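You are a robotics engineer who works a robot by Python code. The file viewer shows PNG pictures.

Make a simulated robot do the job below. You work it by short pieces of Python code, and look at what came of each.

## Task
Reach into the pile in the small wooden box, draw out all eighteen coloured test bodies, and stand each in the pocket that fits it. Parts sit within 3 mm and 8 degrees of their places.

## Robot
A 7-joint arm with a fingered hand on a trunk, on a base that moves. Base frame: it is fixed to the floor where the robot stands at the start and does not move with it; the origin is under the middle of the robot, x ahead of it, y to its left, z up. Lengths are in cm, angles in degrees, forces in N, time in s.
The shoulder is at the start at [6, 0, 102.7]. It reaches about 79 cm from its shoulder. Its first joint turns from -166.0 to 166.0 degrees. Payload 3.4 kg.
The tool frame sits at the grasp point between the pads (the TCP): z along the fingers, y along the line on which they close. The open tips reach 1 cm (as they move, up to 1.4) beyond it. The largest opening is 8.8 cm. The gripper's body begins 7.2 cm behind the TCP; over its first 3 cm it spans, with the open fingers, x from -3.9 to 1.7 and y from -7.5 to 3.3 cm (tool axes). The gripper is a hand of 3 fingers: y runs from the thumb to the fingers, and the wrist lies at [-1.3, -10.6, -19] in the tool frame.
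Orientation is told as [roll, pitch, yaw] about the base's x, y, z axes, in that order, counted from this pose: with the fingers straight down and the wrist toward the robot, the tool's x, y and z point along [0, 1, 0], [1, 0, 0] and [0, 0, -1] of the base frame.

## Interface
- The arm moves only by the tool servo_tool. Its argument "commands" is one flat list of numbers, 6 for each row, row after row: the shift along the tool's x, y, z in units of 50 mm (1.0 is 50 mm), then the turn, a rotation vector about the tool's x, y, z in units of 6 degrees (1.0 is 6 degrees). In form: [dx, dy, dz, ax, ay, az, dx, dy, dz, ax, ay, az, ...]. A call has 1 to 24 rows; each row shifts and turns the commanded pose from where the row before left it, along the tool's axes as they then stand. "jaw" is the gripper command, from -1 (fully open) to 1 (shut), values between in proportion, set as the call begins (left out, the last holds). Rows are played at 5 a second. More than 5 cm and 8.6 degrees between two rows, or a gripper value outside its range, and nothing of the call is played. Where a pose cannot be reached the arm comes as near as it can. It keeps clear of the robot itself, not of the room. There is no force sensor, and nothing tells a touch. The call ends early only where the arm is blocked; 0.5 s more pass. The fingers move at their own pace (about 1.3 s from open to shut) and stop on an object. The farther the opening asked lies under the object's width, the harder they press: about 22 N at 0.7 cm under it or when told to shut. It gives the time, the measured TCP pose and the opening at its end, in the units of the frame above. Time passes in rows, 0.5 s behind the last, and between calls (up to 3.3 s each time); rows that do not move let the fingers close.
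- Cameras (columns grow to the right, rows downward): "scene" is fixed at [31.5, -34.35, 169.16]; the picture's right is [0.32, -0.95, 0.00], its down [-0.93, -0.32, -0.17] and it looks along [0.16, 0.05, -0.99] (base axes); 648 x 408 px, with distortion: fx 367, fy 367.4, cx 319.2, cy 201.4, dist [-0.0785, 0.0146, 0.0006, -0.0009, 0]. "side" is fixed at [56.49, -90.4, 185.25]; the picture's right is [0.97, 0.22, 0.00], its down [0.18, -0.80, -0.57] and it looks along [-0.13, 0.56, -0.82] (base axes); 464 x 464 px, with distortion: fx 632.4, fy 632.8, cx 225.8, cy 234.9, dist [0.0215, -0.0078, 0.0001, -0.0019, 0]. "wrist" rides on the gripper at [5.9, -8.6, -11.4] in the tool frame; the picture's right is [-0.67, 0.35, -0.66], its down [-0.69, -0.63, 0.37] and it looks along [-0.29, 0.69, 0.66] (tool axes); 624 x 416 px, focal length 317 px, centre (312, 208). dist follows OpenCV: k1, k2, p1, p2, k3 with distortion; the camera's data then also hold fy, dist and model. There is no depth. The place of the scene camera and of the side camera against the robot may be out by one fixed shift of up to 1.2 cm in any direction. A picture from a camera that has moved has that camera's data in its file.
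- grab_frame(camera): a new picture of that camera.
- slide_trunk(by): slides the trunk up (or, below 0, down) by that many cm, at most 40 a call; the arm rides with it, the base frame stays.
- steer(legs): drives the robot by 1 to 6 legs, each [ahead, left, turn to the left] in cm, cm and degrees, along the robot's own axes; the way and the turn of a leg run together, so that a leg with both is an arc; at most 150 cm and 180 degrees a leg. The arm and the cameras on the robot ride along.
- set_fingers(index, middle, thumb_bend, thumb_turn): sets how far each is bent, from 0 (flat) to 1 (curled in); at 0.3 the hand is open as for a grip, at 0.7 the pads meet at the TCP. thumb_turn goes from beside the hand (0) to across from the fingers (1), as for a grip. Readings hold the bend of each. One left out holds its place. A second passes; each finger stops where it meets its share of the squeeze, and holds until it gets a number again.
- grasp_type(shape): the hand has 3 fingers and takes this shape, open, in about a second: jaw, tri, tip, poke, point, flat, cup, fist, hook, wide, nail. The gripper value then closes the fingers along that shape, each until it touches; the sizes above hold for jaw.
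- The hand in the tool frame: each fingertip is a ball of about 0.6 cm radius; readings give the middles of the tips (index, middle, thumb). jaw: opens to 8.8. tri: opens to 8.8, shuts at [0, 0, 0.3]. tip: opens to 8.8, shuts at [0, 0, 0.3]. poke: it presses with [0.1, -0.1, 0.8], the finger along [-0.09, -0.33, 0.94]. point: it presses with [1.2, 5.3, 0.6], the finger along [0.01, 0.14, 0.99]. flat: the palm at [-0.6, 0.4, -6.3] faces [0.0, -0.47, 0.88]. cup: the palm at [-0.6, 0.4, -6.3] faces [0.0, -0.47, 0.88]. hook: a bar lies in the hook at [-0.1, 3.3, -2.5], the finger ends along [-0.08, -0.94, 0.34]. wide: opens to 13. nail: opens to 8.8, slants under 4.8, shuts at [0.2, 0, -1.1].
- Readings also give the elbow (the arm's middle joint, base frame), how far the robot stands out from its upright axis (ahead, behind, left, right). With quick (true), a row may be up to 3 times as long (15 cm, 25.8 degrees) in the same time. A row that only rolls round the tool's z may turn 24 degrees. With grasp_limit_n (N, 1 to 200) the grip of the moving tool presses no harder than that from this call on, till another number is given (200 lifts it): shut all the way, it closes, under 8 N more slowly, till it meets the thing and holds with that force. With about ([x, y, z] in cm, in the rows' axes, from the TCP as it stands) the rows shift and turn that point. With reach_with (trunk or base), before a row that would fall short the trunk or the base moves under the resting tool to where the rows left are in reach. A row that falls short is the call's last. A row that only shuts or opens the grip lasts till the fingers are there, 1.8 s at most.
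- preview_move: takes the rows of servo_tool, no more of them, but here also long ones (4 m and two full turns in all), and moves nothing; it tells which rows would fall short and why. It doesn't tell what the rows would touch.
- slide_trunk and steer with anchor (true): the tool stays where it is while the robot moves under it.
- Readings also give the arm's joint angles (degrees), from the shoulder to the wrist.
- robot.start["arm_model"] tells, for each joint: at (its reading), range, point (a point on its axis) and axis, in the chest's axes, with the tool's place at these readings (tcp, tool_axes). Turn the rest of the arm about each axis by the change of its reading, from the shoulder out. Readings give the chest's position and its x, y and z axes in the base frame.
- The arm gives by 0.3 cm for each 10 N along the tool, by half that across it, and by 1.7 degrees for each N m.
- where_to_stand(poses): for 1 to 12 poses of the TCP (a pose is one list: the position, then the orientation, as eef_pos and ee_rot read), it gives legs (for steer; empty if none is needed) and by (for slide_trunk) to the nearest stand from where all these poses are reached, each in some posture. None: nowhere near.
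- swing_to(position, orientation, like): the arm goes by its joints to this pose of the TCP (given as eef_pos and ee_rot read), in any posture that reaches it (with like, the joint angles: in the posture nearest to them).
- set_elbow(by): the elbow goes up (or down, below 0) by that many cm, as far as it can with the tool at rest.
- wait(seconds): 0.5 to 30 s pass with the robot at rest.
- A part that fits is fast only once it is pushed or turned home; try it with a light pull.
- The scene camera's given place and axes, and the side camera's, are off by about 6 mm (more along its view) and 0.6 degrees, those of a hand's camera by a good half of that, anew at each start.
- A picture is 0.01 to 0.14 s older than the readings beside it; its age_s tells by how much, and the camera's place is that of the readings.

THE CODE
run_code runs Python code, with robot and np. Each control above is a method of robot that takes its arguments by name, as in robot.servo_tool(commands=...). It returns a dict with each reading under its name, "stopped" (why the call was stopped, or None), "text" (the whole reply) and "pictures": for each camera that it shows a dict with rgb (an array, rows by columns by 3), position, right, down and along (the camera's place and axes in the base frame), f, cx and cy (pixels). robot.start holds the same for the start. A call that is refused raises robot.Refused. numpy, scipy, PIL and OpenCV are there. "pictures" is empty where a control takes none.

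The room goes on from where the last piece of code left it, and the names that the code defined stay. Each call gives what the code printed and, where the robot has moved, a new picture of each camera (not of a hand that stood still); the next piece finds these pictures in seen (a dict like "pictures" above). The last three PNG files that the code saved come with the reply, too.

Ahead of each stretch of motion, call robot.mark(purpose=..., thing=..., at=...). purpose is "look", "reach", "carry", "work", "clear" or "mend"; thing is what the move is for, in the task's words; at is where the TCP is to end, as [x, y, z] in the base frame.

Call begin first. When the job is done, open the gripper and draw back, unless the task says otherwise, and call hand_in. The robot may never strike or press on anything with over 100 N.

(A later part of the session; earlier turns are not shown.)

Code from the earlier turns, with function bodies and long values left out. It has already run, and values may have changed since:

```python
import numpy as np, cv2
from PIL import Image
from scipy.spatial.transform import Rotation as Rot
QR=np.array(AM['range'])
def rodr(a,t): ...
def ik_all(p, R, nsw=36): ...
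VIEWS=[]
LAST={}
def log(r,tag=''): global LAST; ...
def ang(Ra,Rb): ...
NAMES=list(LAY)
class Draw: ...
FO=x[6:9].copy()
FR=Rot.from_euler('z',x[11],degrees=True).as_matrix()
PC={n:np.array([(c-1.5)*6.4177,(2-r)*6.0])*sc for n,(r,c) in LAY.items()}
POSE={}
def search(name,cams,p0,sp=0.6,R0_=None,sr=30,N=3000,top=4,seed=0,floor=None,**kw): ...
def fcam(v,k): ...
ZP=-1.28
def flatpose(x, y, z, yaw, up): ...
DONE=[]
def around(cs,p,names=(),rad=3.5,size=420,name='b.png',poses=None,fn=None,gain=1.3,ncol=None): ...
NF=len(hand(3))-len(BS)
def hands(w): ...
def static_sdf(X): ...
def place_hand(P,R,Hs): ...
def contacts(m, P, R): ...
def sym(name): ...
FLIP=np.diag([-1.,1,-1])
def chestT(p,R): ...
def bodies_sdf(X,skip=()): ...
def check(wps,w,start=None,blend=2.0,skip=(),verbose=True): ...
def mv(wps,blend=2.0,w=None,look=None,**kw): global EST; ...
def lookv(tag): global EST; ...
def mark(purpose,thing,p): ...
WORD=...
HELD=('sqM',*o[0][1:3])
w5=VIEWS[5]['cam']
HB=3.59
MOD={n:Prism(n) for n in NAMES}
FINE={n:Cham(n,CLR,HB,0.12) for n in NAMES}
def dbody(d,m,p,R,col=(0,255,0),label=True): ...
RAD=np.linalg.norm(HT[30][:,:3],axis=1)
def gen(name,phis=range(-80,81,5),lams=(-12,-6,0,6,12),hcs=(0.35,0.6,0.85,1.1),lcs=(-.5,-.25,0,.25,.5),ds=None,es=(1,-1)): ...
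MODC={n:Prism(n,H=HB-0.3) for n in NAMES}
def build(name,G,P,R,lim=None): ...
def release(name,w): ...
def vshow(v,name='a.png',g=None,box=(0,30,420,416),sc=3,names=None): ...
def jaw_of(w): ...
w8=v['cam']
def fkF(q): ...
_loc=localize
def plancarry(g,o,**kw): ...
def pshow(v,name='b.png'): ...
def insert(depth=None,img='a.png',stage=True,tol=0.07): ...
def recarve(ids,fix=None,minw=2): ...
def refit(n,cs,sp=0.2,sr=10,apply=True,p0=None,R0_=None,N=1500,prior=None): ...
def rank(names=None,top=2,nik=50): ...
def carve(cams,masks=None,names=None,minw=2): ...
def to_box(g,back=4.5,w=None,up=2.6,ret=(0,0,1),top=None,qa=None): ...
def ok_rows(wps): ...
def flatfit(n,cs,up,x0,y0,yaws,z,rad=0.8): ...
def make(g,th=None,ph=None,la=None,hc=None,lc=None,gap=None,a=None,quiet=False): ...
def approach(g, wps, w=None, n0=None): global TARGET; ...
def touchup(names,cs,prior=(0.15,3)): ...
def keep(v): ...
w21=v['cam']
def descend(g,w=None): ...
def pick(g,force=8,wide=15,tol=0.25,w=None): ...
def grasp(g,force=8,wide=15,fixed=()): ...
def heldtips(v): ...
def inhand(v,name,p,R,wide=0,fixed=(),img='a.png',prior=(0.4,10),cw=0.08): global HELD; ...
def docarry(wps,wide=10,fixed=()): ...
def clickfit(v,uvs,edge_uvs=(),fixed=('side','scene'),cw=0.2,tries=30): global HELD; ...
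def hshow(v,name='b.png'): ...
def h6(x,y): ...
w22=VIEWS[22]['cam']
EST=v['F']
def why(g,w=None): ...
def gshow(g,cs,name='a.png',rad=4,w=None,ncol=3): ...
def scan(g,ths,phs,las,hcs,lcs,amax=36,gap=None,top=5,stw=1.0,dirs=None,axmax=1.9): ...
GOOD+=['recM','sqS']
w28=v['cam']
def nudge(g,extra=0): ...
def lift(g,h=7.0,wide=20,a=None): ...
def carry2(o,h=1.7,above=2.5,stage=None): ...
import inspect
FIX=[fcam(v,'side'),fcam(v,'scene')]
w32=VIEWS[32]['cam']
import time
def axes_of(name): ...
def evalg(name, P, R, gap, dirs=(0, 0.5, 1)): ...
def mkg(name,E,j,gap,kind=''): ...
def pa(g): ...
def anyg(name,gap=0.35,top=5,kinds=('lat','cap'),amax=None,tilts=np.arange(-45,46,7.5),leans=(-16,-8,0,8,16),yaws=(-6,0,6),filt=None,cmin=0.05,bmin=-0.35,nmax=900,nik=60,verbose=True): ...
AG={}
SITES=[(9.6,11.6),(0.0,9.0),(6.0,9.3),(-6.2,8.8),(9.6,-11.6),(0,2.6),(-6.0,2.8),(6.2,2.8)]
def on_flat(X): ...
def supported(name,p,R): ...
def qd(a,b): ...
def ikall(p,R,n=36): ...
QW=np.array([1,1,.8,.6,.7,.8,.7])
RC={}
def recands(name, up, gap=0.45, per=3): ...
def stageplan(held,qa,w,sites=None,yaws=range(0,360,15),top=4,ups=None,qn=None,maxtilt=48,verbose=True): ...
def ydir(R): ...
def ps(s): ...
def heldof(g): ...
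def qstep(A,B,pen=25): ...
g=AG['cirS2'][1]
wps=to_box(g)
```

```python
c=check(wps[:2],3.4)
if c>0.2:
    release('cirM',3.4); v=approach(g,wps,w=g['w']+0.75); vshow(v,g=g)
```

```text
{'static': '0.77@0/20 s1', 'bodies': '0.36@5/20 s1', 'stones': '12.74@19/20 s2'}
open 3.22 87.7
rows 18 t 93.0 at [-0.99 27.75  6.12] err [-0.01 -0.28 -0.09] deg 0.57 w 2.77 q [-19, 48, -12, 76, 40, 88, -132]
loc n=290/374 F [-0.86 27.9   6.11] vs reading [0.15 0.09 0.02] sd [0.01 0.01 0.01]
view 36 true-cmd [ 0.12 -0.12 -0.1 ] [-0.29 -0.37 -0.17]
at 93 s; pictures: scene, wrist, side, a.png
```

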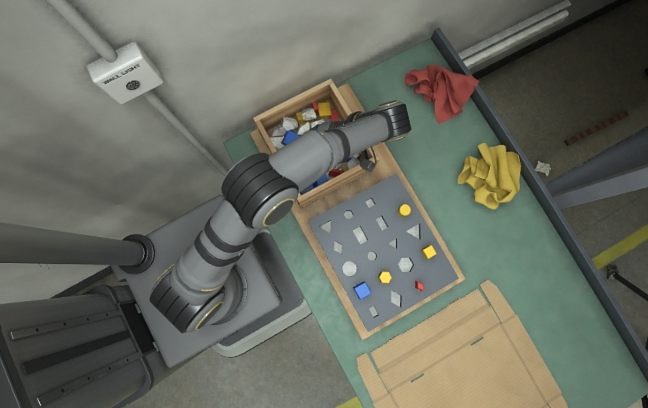

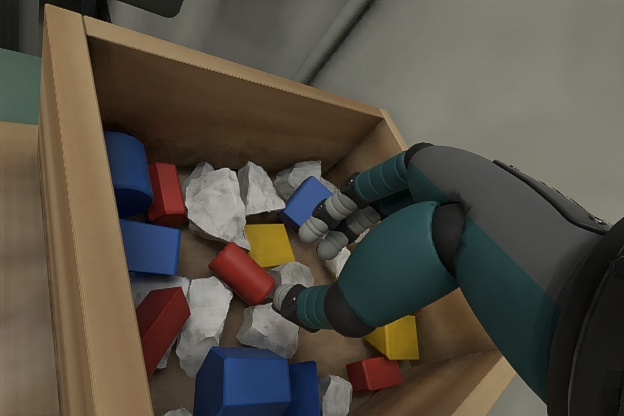

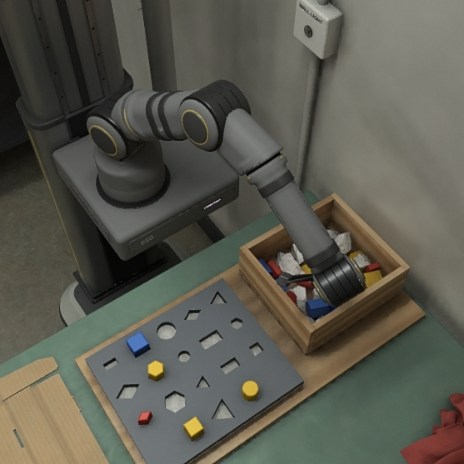

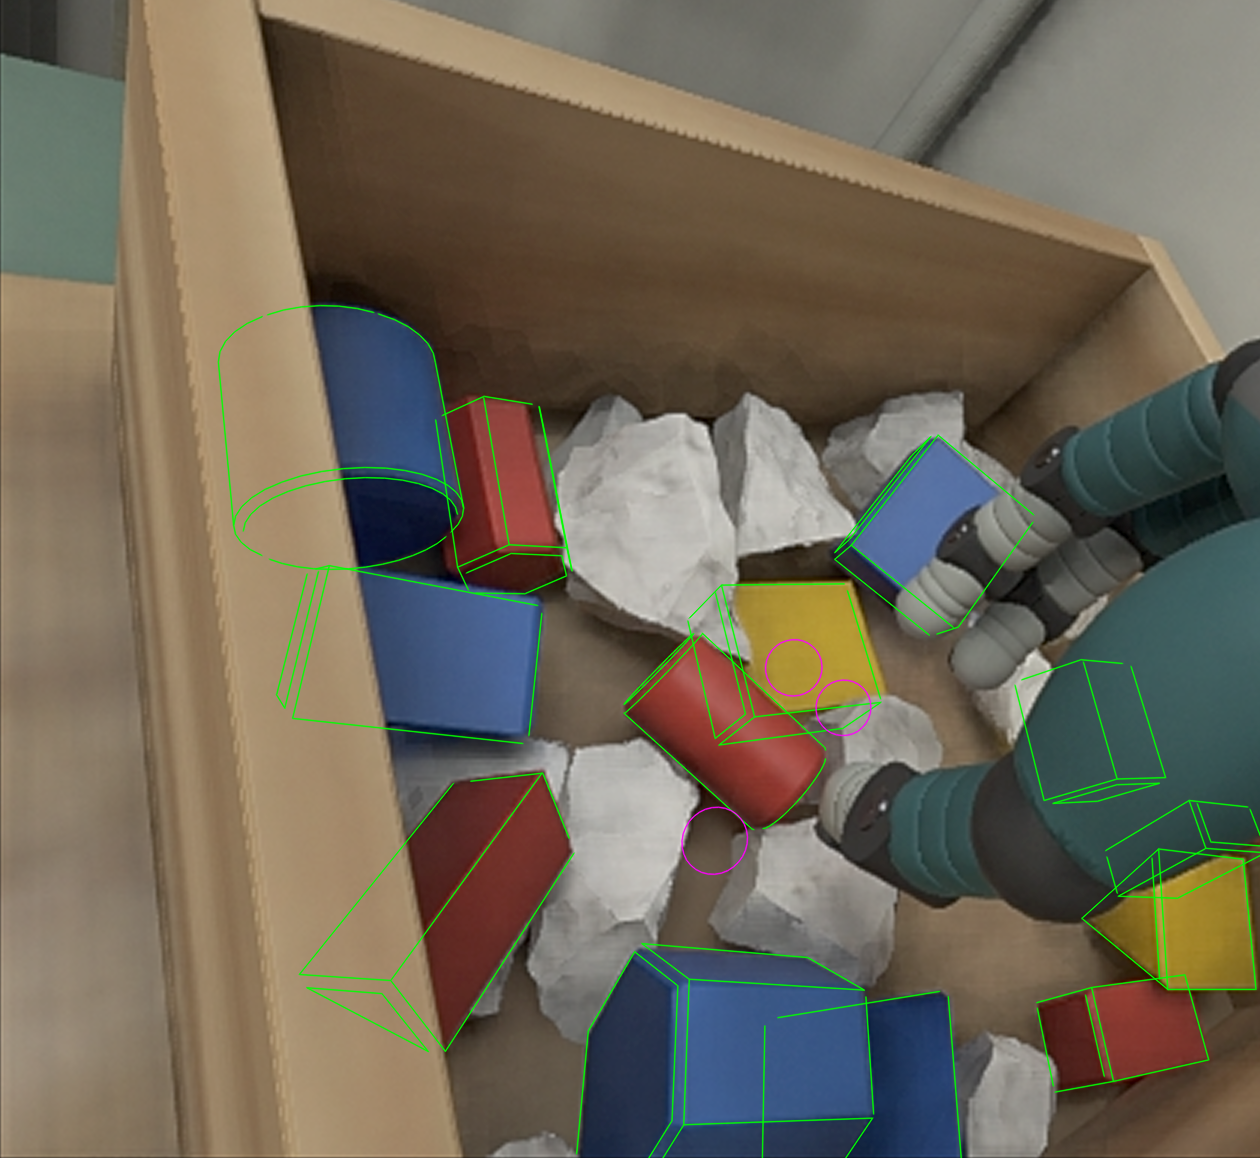

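```python
w36=v['cam']
def reg(g,d=(0,0,0),rot=(0,0,0),gap=None,a=None,quiet=False):
    n=g['name']; p0,R0_=g['pose']; p,R=POSE[n]; R=min([R@F@Sy for F in(np.eye(3),FLIP) for Sy in sym(n)],key=lambda A:ang(A,R0_))
    dR=R@R0_.T if MOD[n].kind!='cir' else Rot.align_vectors([R[:,2]],[R0_[:,2]])[0].as_matrix(); o0=np.array([-0.1,0,0.29]); M=p+dR@(g['P']+g['R']@o0-p0)+dR@g['R']@np.array(d); Rn=dR@g['R']@Rot.from_rotvec(np.radians(rot)).as_matrix(); gap=gap or g['gap']
    E=evalg(n,(M-Rn@o0)[None],Rn[None],gap); h=dict(g); h.update(mkg(n,E,0,gap,g['kind']))
    if a is not None: h['a']=np.array(a)/np.linalg.norm(a)
    if not quiet: pa(h)
    return h
def polish(g,sp=0.25,sr=5,N=1500,top=3,gap=None,amax=None,filt=None):
    n=g['name']; g=reg(g,quiet=True); rs=np.random.default_rng(0); gap=gap or g['gap']; o0=np.array([-0.1,0,0.29]); M=g['P']+g['R']@o0+rs.normal(0,sp,(N,3)); R=g['R']@Rot.from_rotvec(rs.normal(0,1,(N,3))*np.radians(sr)).as_matrix(); M[0]=g['P']+g['R']@o0; R[0]=g['R']
    p,Rb=POSE[n]; Pb,w,a,C,y=contacts(MODC[n],(M-R@o0-p)@Rb,Rb.T@R); k=(a.max(1)<(amax or max(30,g['an'].max()+5)))&(np.abs(y[:,0]-y[:,1])<0.45); P=(Pb@Rb.T+p)[k]; R=R[k]
    if filt is not None: k=filt(P,R); P,R=P[k],R[k]
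    E=evalg(n,P,R,gap); out=[]
    for j in np.argsort(-E['score'])[:top]: h=dict(g); h.update(mkg(n,E,j,gap,g['kind'])); pa(h); out.append(h)
    return out
touchup(['cirS'],[w36,w21,w22,w5]); touchup(['recL'],[w36,w32]+FIX)
keep(v); recarve([3,8,15,16,21,22,28,32,36]); g=reg(g); G2=polish(g,sr=np.array([3,6,3]))
```

```text
cirS [ 0.01  0.01 -0.03] 4.5 [(81, 126), (59, 81), (52, 89), (57, 103)] zmin 0.08
recL [-0.02 -0.06  0.08] 4.6 [(95, 265), (136, 210), (106, 171), (102, 267)] zmin -0.90
cirS lat s0.76 P [-1.64 27.95  1.74] w1.92 ang [15, 11, 13] 26 clr [ 1.65  0.36 -0.18  0.46] ydir131 tilt-6 lean5 axis [0.99 0.1  0.11] [-7, 52, 7, 78, 28, 79, -129]
cirS lat s0.91 P [-1.62 27.93  1.67] w1.97 ang [15, 15, 14] 23 clr [ 1.51  0.36 -0.02  0.39] ydir136 tilt0 lean7 axis [0.98 0.19 0.01] [-7, 52, 7, 78, 28, 79, -129]
cirS lat s0.87 P [-1.62 27.96  1.76] w1.93 ang [16, 17, 16] 28 clr [1.72 0.33 0.04 0.39] ydir135 tilt1 lean3 axis [ 0.98  0.19 -0.01] [-7, 52, 7, 78, 28, 79, -129]
cirS lat s0.87 P [-1.64 27.92  1.59] w1.98 ang [14, 11, 12] 21 clr [ 1.36  0.3  -0.14  0.42] ydir135 tilt-7 lean9 axis [0.97 0.18 0.14] [-7, 52, 7, 78, 28, 79, -129]
at 93 s; pictures: none, as the robot has not moved
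```

```python
g=reg(G2[1],d=(0,0,0.08),rot=(0,0,2.5))
if abs((g['R'].T@g['T'][:,2])[1])>0.19: g=reg(G2[1],d=(0,0,0.08),rot=(0,0,-2.5))
v=pick(g)
```

```text
cirS lat s0.74 P [-1.62 27.97  1.68] w1.95 ang [13, 14, 12] 30 clr [ 1.64  0.25 -0.05  0.39] ydir133 tilt1 lean3 axis [ 0.99  0.15 -0.01] [-7, 52, 7, 78, 28, 79, -129]
{'static': '1.63@19/20 s2', 'bodies': '0.26@19/20 s0', 'stones': '-0.07@19/20 s2'}
rows 4 t 94.4 at [-1.76 28.37  1.86] err [-0.14  0.39  0.18] deg 0.60 w 2.82 q [-19, 48, -11, 85, 43, 78, -144]
loc n=221/270 F [-1.74 28.26  1.9 ] vs reading [0.09 0.02 0.01] sd [0.01 0.02 0.02]
view 37 true-cmd [ 0.02 -0.1   0.04] [ 0.09 -0.14 -0.08]
off plan [-0.11  0.31 -0.2 ] 0.5 deg
tips [[0.49, 1.8, 0.3], [-0.93, 1.75, 0.16], [-0.03, -2.01, 0.19]]
held off, not closing
at 94 s; pictures: scene, wrist, side, a.png
```

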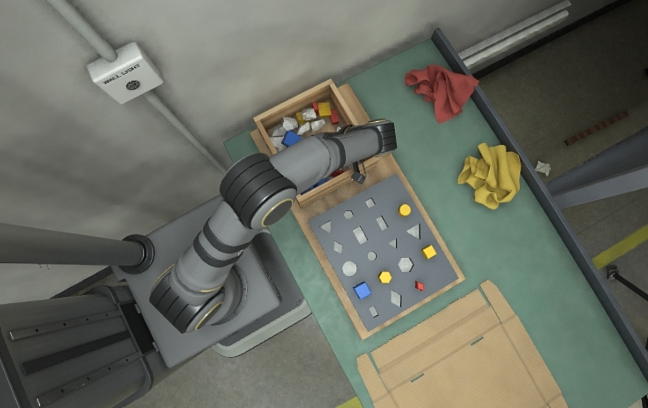

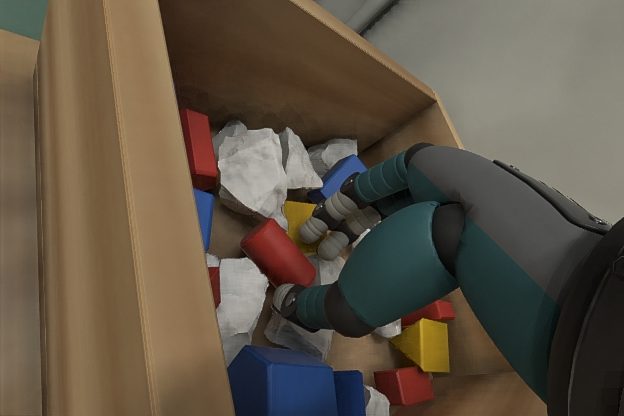

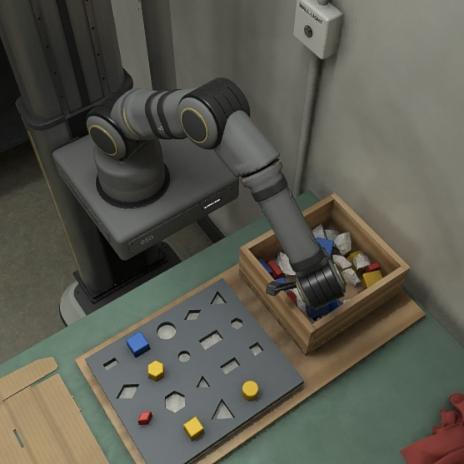

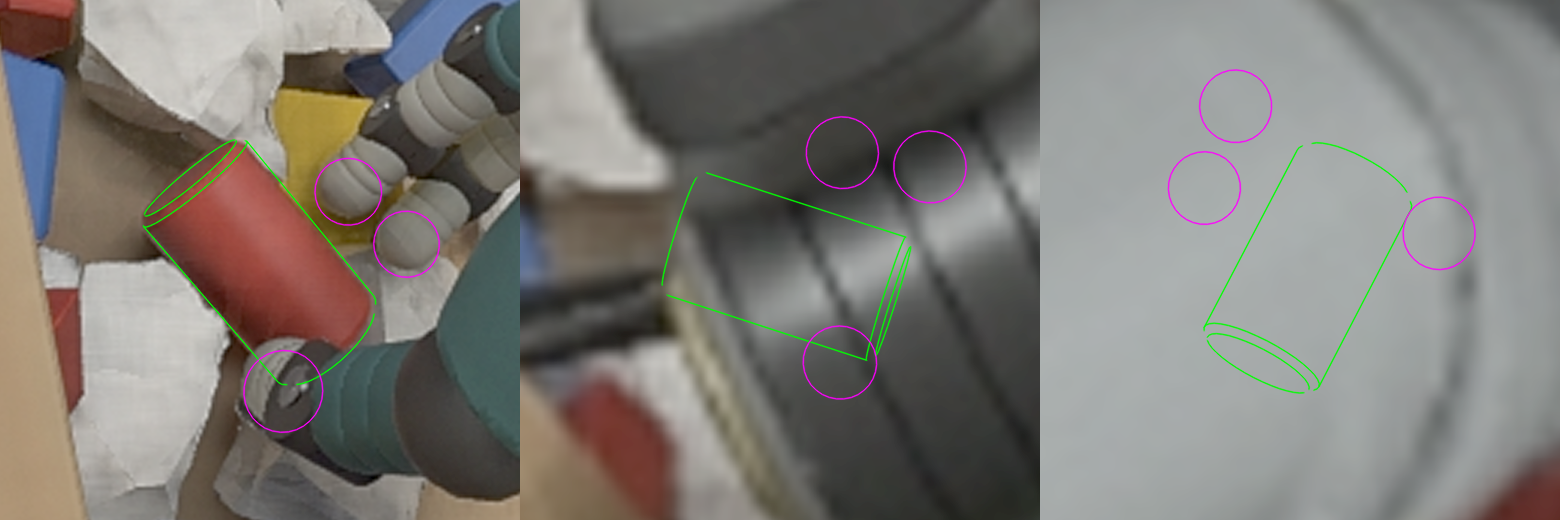

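```python
v=nudge(g)
if np.linalg.norm(EST[0]-g['P'])<0.3: v=grasp(g)
```

```text
rows 1 t 95.5 at [-1.89 27.96  1.61] err [-0.27 -0.01 -0.07] deg 0.39 w 2.68 q [-19, 47, -11, 86, 43, 77, -144]
loc n=207/254 F [-1.66 27.93  1.6 ] vs reading [ 0.18 -0.03 -0.05] sd [0.02 0.02 0.02]
view 38 true-cmd [-0.04 -0.04 -0.08] [-0.22 -0.21 -0.31]
off plan [ 0.06 -0.01  0.08] 0.4 deg
tips [[0.49, 1.8, 0.3], [-0.94, 2.05, 0.53], [-0.03, -2.01, 0.19]]
grip t 96.7 w 1.91 [[0.55, 1.53, 0.35], [-0.88, 1.96, 0.34], [-0.03, -1.15, 0.18]] [0.62, 0.58, 0.63, 1.0]
loc n=220/254 F [-1.77 27.94  1.63] vs reading [ 0.   -0.08 -0.02] sd [0.01 0.01 0.01]
view 39 true-cmd [-0.11  0.    0.04] [ 0.14 -0.07 -0.03]
inhand [0.68 0.27 0.86] shift [-0.15  0.22  0.37] rot [ -3.9   14.67 -11.98] [(82, 124)] gaps [0.26 0.33 0.01]
tips in body [[-0.28, -1.38, -0.1], [-0.68, -1.44, -1.46], [-1.13, 1.67, -0.33]] axis in tool [ 0.96 -0.08 -0.27]
at 97 s; pictures: scene, wrist, side, c.png, a.png
```

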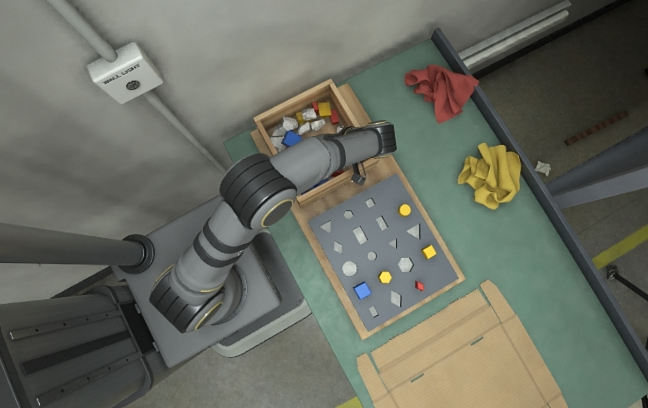

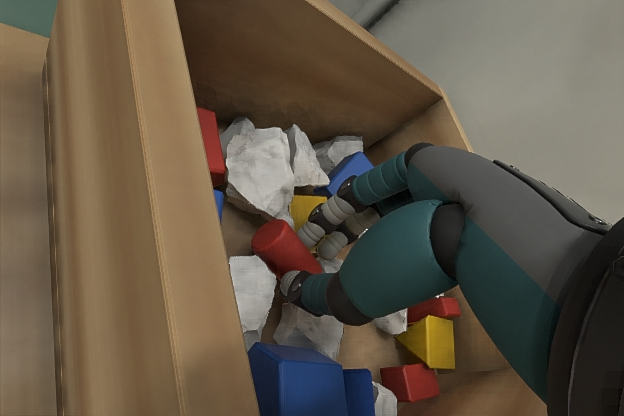

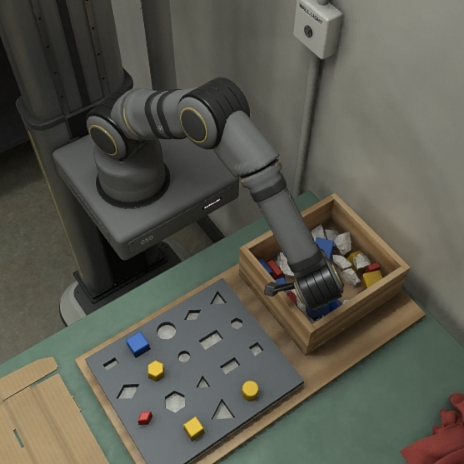

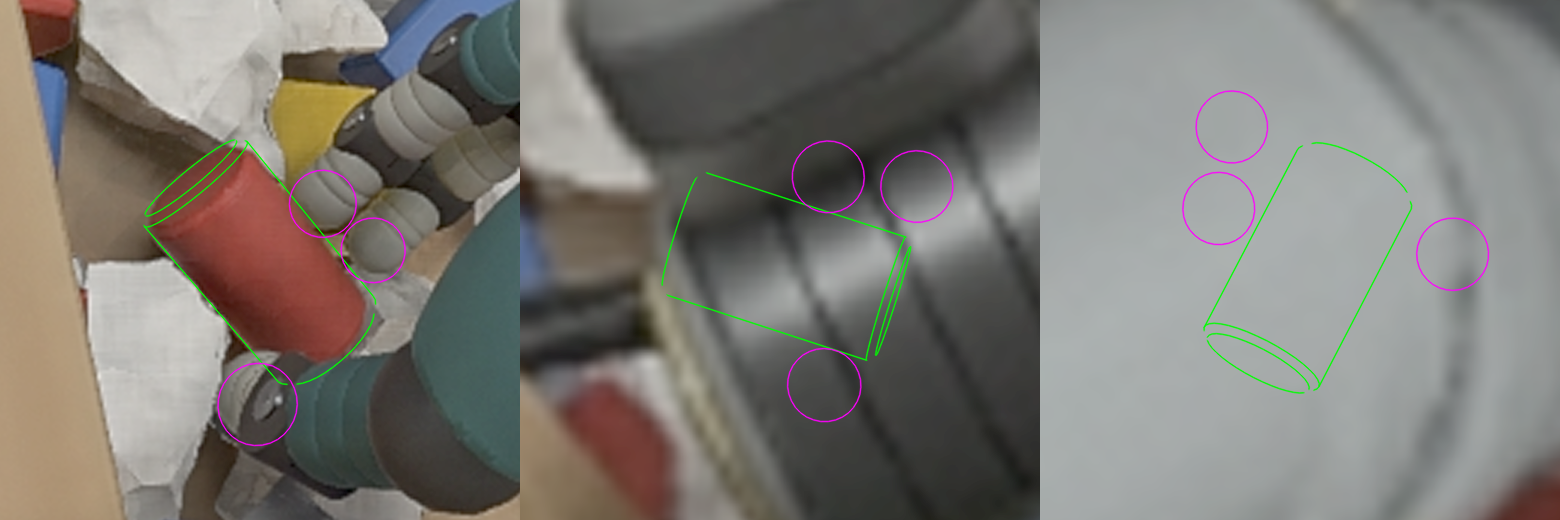

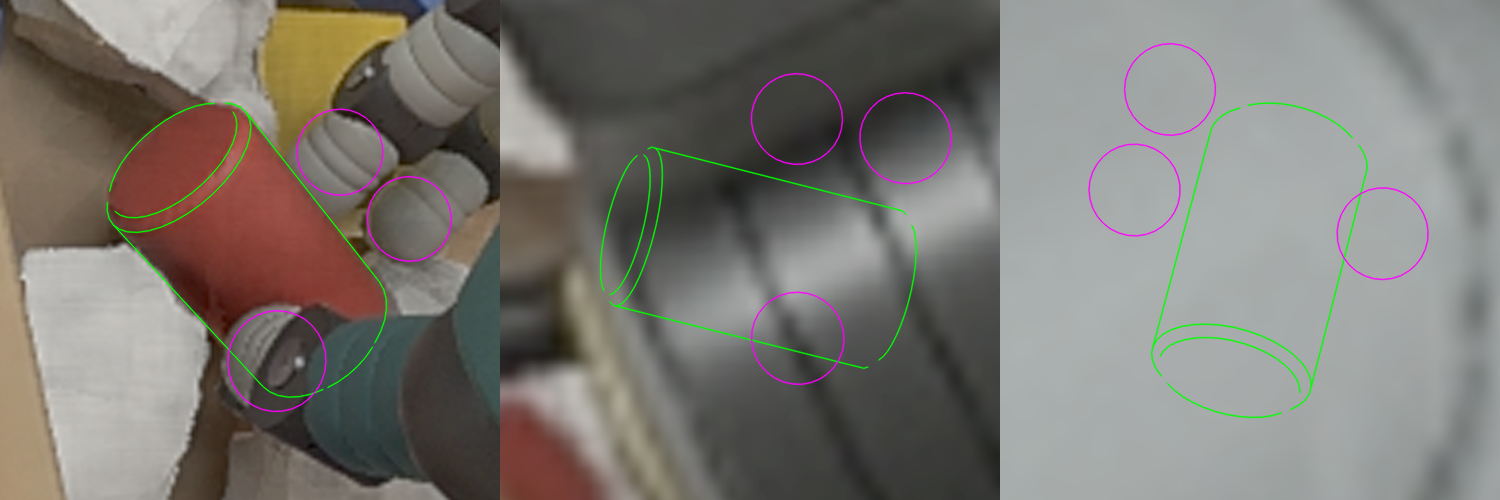

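```python
def heldtips(v):
    T=np.array(v['tips'],float); T[:,0]=[0.5,-0.9,0]; T[:,2]=[0.3,0.28,0.22]; m_=T[:2,1].mean(); d=T[0,1]-T[1,1]
    T[:2,1]=m_+0.31+np.array([.5,-.5])*np.sign(d)*max(0,abs(d)-0.1); T[2,1]+=0.04; return T
def gripinfo(v=None):
    n,p,R=HELD; T=(heldtips(VIEWS[-1])-p)@R; print('tips in body',T.round(2).tolist(),'axis in tool',R[:,2],'tips',np.round(VIEWS[-1]['tips'],2).tolist())
GOOD.remove('cirS')
mark('carry',WORD['cirS'],np.array([6,9.3,1.7])); v=mv([(EST[0]+[0,0,0.9],EST[1],0.8),(EST[0]+[0,0,2.6],EST[1],1.6)],look='lifted cirS'); inhand(v,*HELD,wide=25,cw=0.3,prior=(0.4,25)); gripinfo()
```

```text
rows 4 t 98.3 at [-1.51 27.87  3.99] err [ 0.26 -0.07 -0.24] deg 0.34 w 1.54 q [-19, 44, -11, 86, 42, 79, -142]
loc n=232/288 F [-1.49 27.84  3.99] vs reading [ 0.1   0.02 -0.07] sd [0.01 0.01 0.01]
view 40 true-cmd [ 0.02 -0.03 -0.  ] [-0.05 -0.16 -0.14]
inhand [0.59 0.31 0.99] shift [-0.09  0.04  0.13] rot [-27.16   0.81   4.5 ] [(83, 124)] gaps [-0.03  0.05 -0.  ]
tips in body [[0.42, -1.53, -0.09], [0.07, -1.67, -1.44], [-1.55, 0.43, -0.23]] axis in tool [ 0.96 -0.12 -0.24] tips [[0.5, 1.38, 0.39], [-0.83, 1.52, 0.28], [-0.14, -1.04, 0.29]]
at 98 s; pictures: scene, wrist, side, a.png
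```

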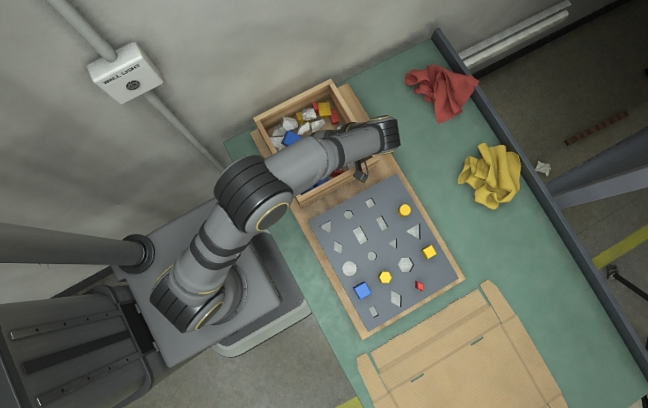

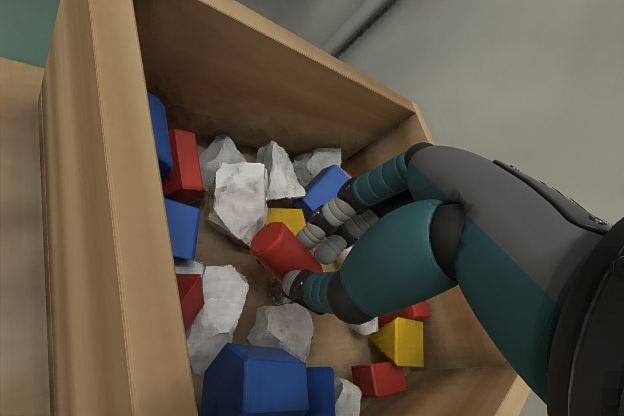

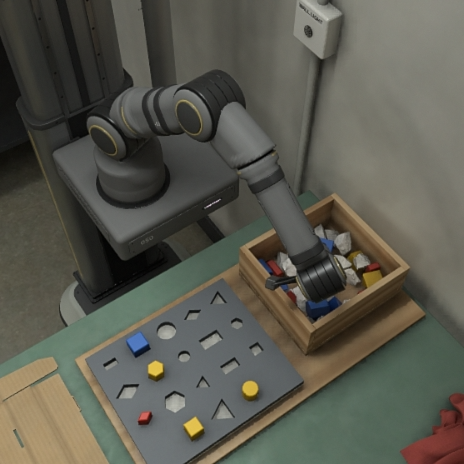

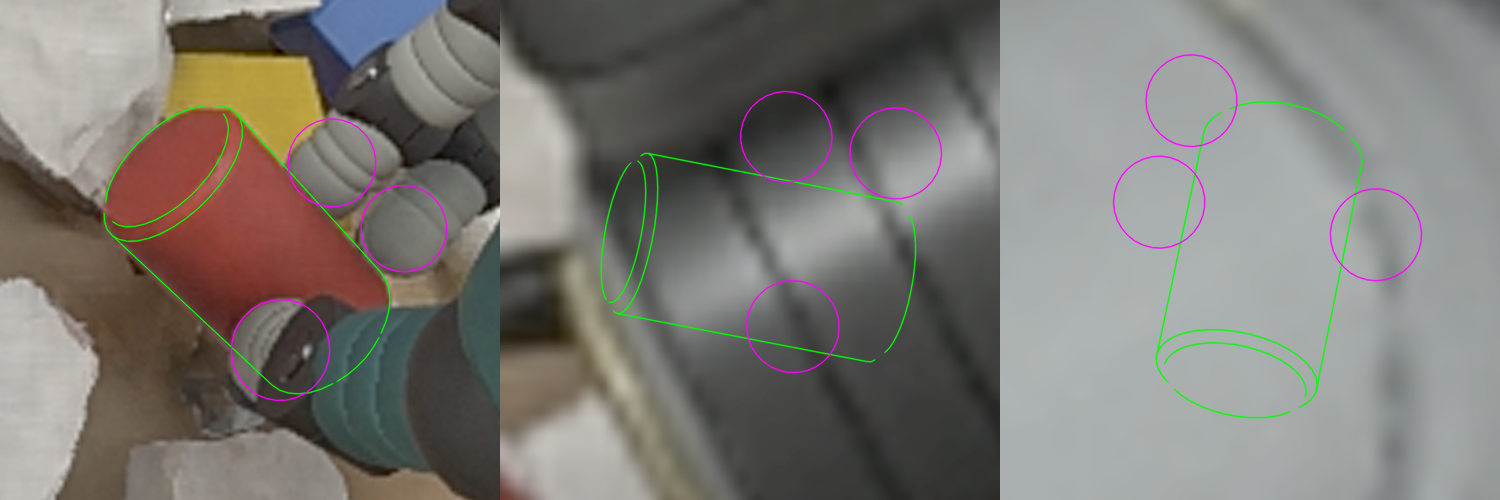

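```python
r=log(robot.wait(seconds=1.5)); print(r['time'],r['width'],r['fingertips'])
v=lookv('creep'); inhand(v,*HELD,cw=0.5,prior=(0.4,15)); gripinfo()
```

```text
99.8 0.02 [[0.47, 0.39, 0.39], [-0.85, 0.75, 0.37], [-0.02, -0.47, 0.28]]
loc n=233/290 F [-1.48 27.79  4.02] vs reading [ 0.1  -0.01 -0.04] sd [0.01 0.01 0.01]
view 41 true-cmd [ 0.01 -0.05  0.03] [ 0.04 -0.06 -0.03]
inhand [0.71 0.31 0.83] shift [ 0.12  0.   -0.16] rot [ 4.26 -8.42 -1.26] [(14, 124)] gaps [-0.93 -0.75 -0.55]
tips in body [[-0.19, -0.66, -0.21], [-0.28, -0.82, -1.62], [-1.03, 0.25, -0.54]] axis in tool [ 0.99 -0.13 -0.1 ] tips [[0.47, 0.39, 0.39], [-0.85, 0.75, 0.37], [-0.02, -0.47, 0.28]]
at 100 s; pictures: scene, wrist, side, a.png
```

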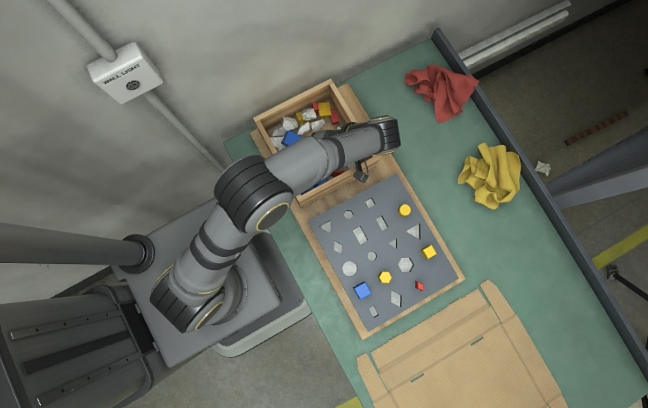

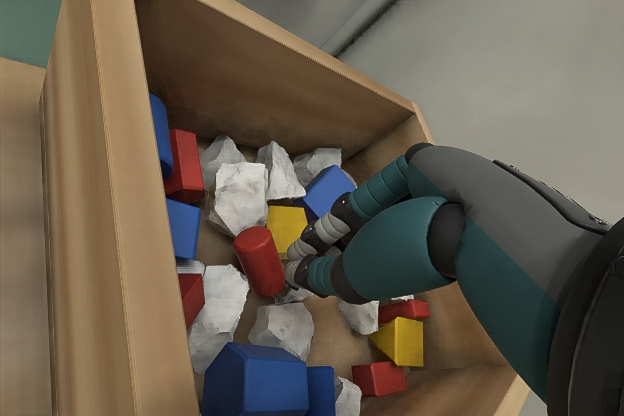

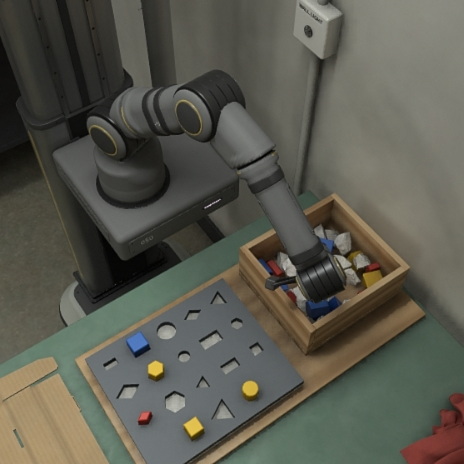

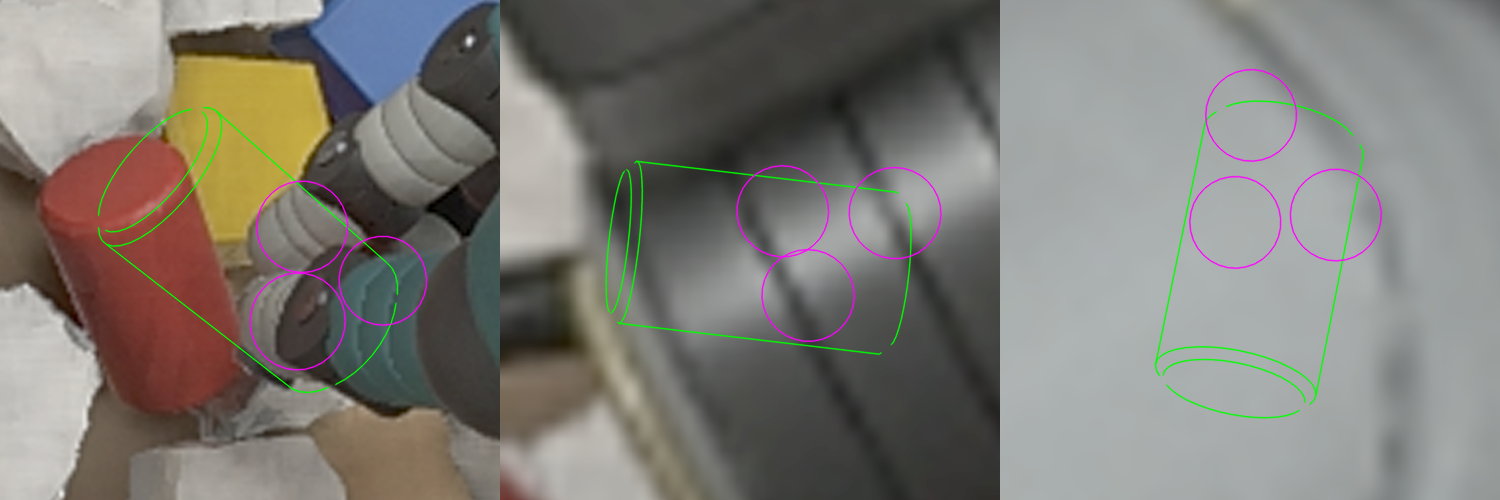

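```python
HELD=None; MISHAP=['cirS slipped out of a high grip and fell ~2.5 cm back into the box (t=99)']
v=lookv('after slip'); vshow(v,'a.png'); print(LAST['time'])
```

```text
loc n=233/291 F [-1.48 27.79  4.02] vs reading [ 0.09 -0.01 -0.04] sd [0.01 0.01 0.01]
view 42 true-cmd [-0. -0. -0.] [ 0.   -0.02 -0.01]
99.8
at 100 s; pictures: a.png
```

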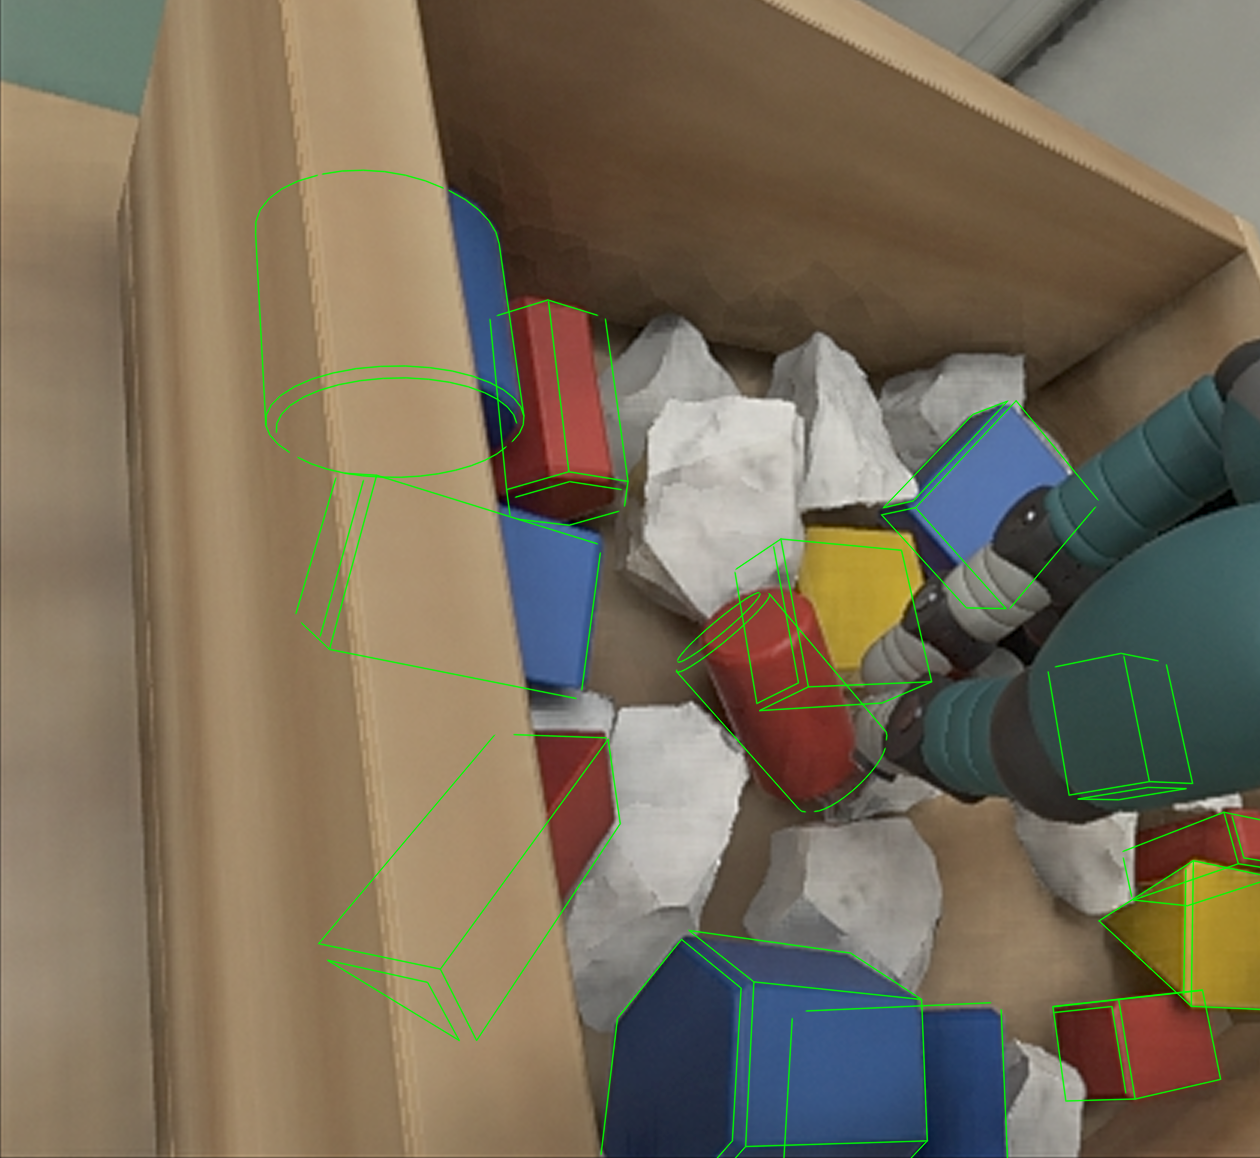

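```python
mark('mend',WORD['cirS'],EST[0]); r=log(robot.servo_tool(commands=[0.]*12,jaw=jaw_of(3.0))); print(r['time'],r['width'])
v=lookv('after slip'); w43=v['cam']; vshow(v,'a.png')
```

```text
101.1 3.0
loc n=237/291 F [-1.48 27.79  4.01] vs reading [ 0.1  -0.01 -0.05] sd [0.01 0.01 0.01]
view 43 true-cmd [ 0.  0. -0.] [0.01 0.02 0.  ]
at 101 s; pictures: scene, wrist, side, a.png
```

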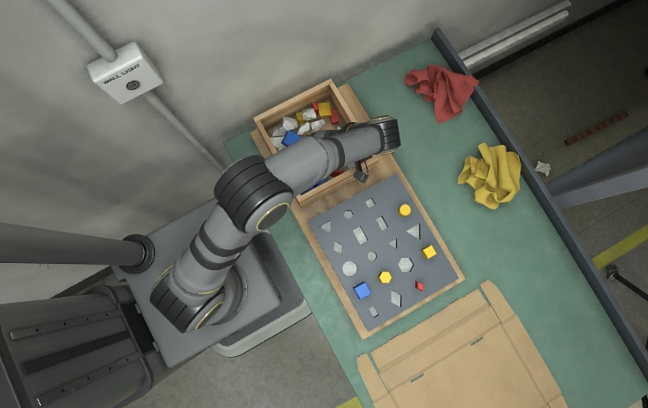

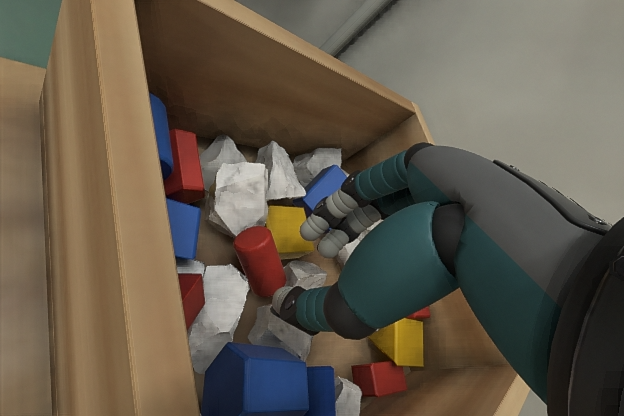

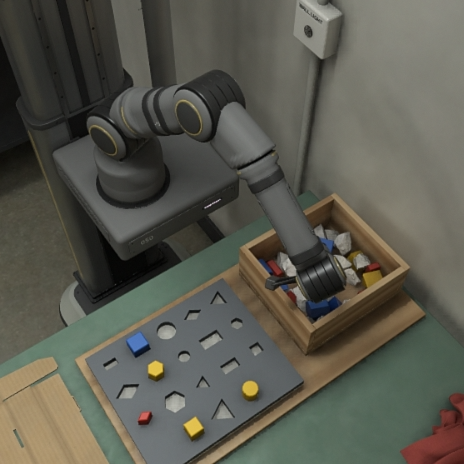

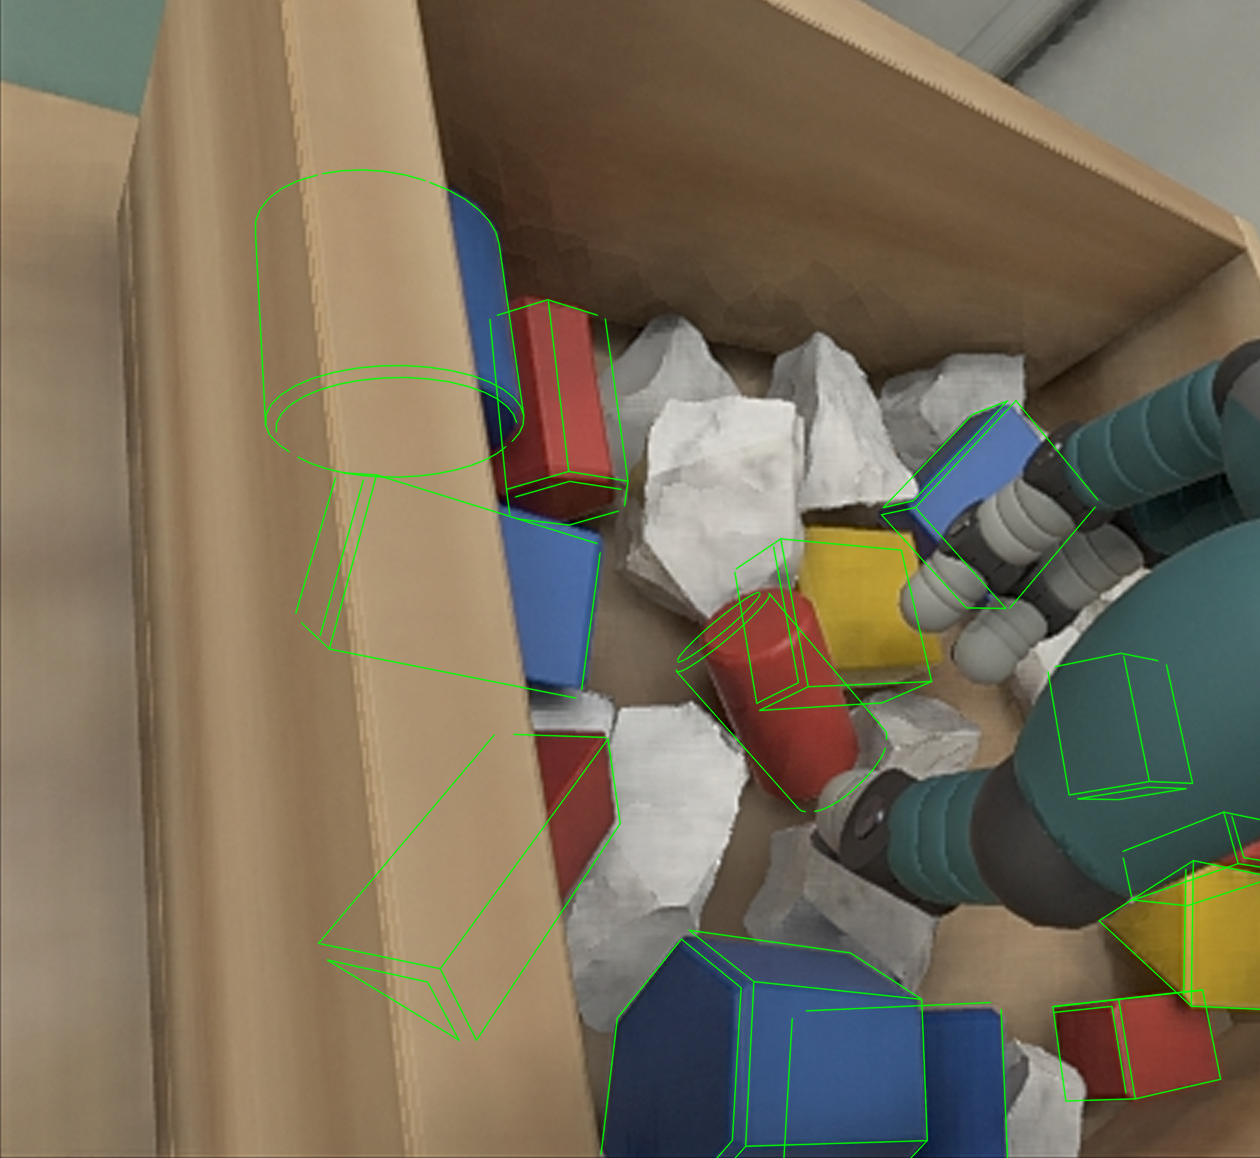

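```python
o=search('cirS',[w43,VIEWS[42]['cam']],np.array([-2.2,27.6,0.8]),0.5,POSE['cirS'][1],35,N=3000,top=4,floor=-1.03)
for s,p,R,sc in o: print(round(s,1),p,R[:,2],sc,'zmin %.2f'%(FINE['cirS'].V@R[2]+p[2]).min())
POSE['cirS']=o[0][1:3]
o=refit('recM',[w43,VIEWS[42]['cam']],0.25,10)
d=Draw(w43,(195,175,345,325),6,1.6); a=d.im.copy()
for n in('cirS','recM'): dbody(d,MOD[n],*POSE[n],label=False)
Image.fromarray(np.hstack([a,d.im])).save('a.png')
around([fcam(v,'side'),fcam(v,'scene')],POSE['cirS'][0],['cirS','recM'],7,600,'b.png');
```

```text
41.1 [-2.61 27.74  0.78] [-0.66 -0.53  0.53] [(89, 124), (76, 124)] zmin -0.98
recM -9.9 at [-4.62 31.09 -0.41] moved [-0.47  0.87 -0.23] axis [-0.01  1.   -0.09] [(76, 227), (56, 227)] zmin -1.46
at 101 s; pictures: a.png, b.png
```

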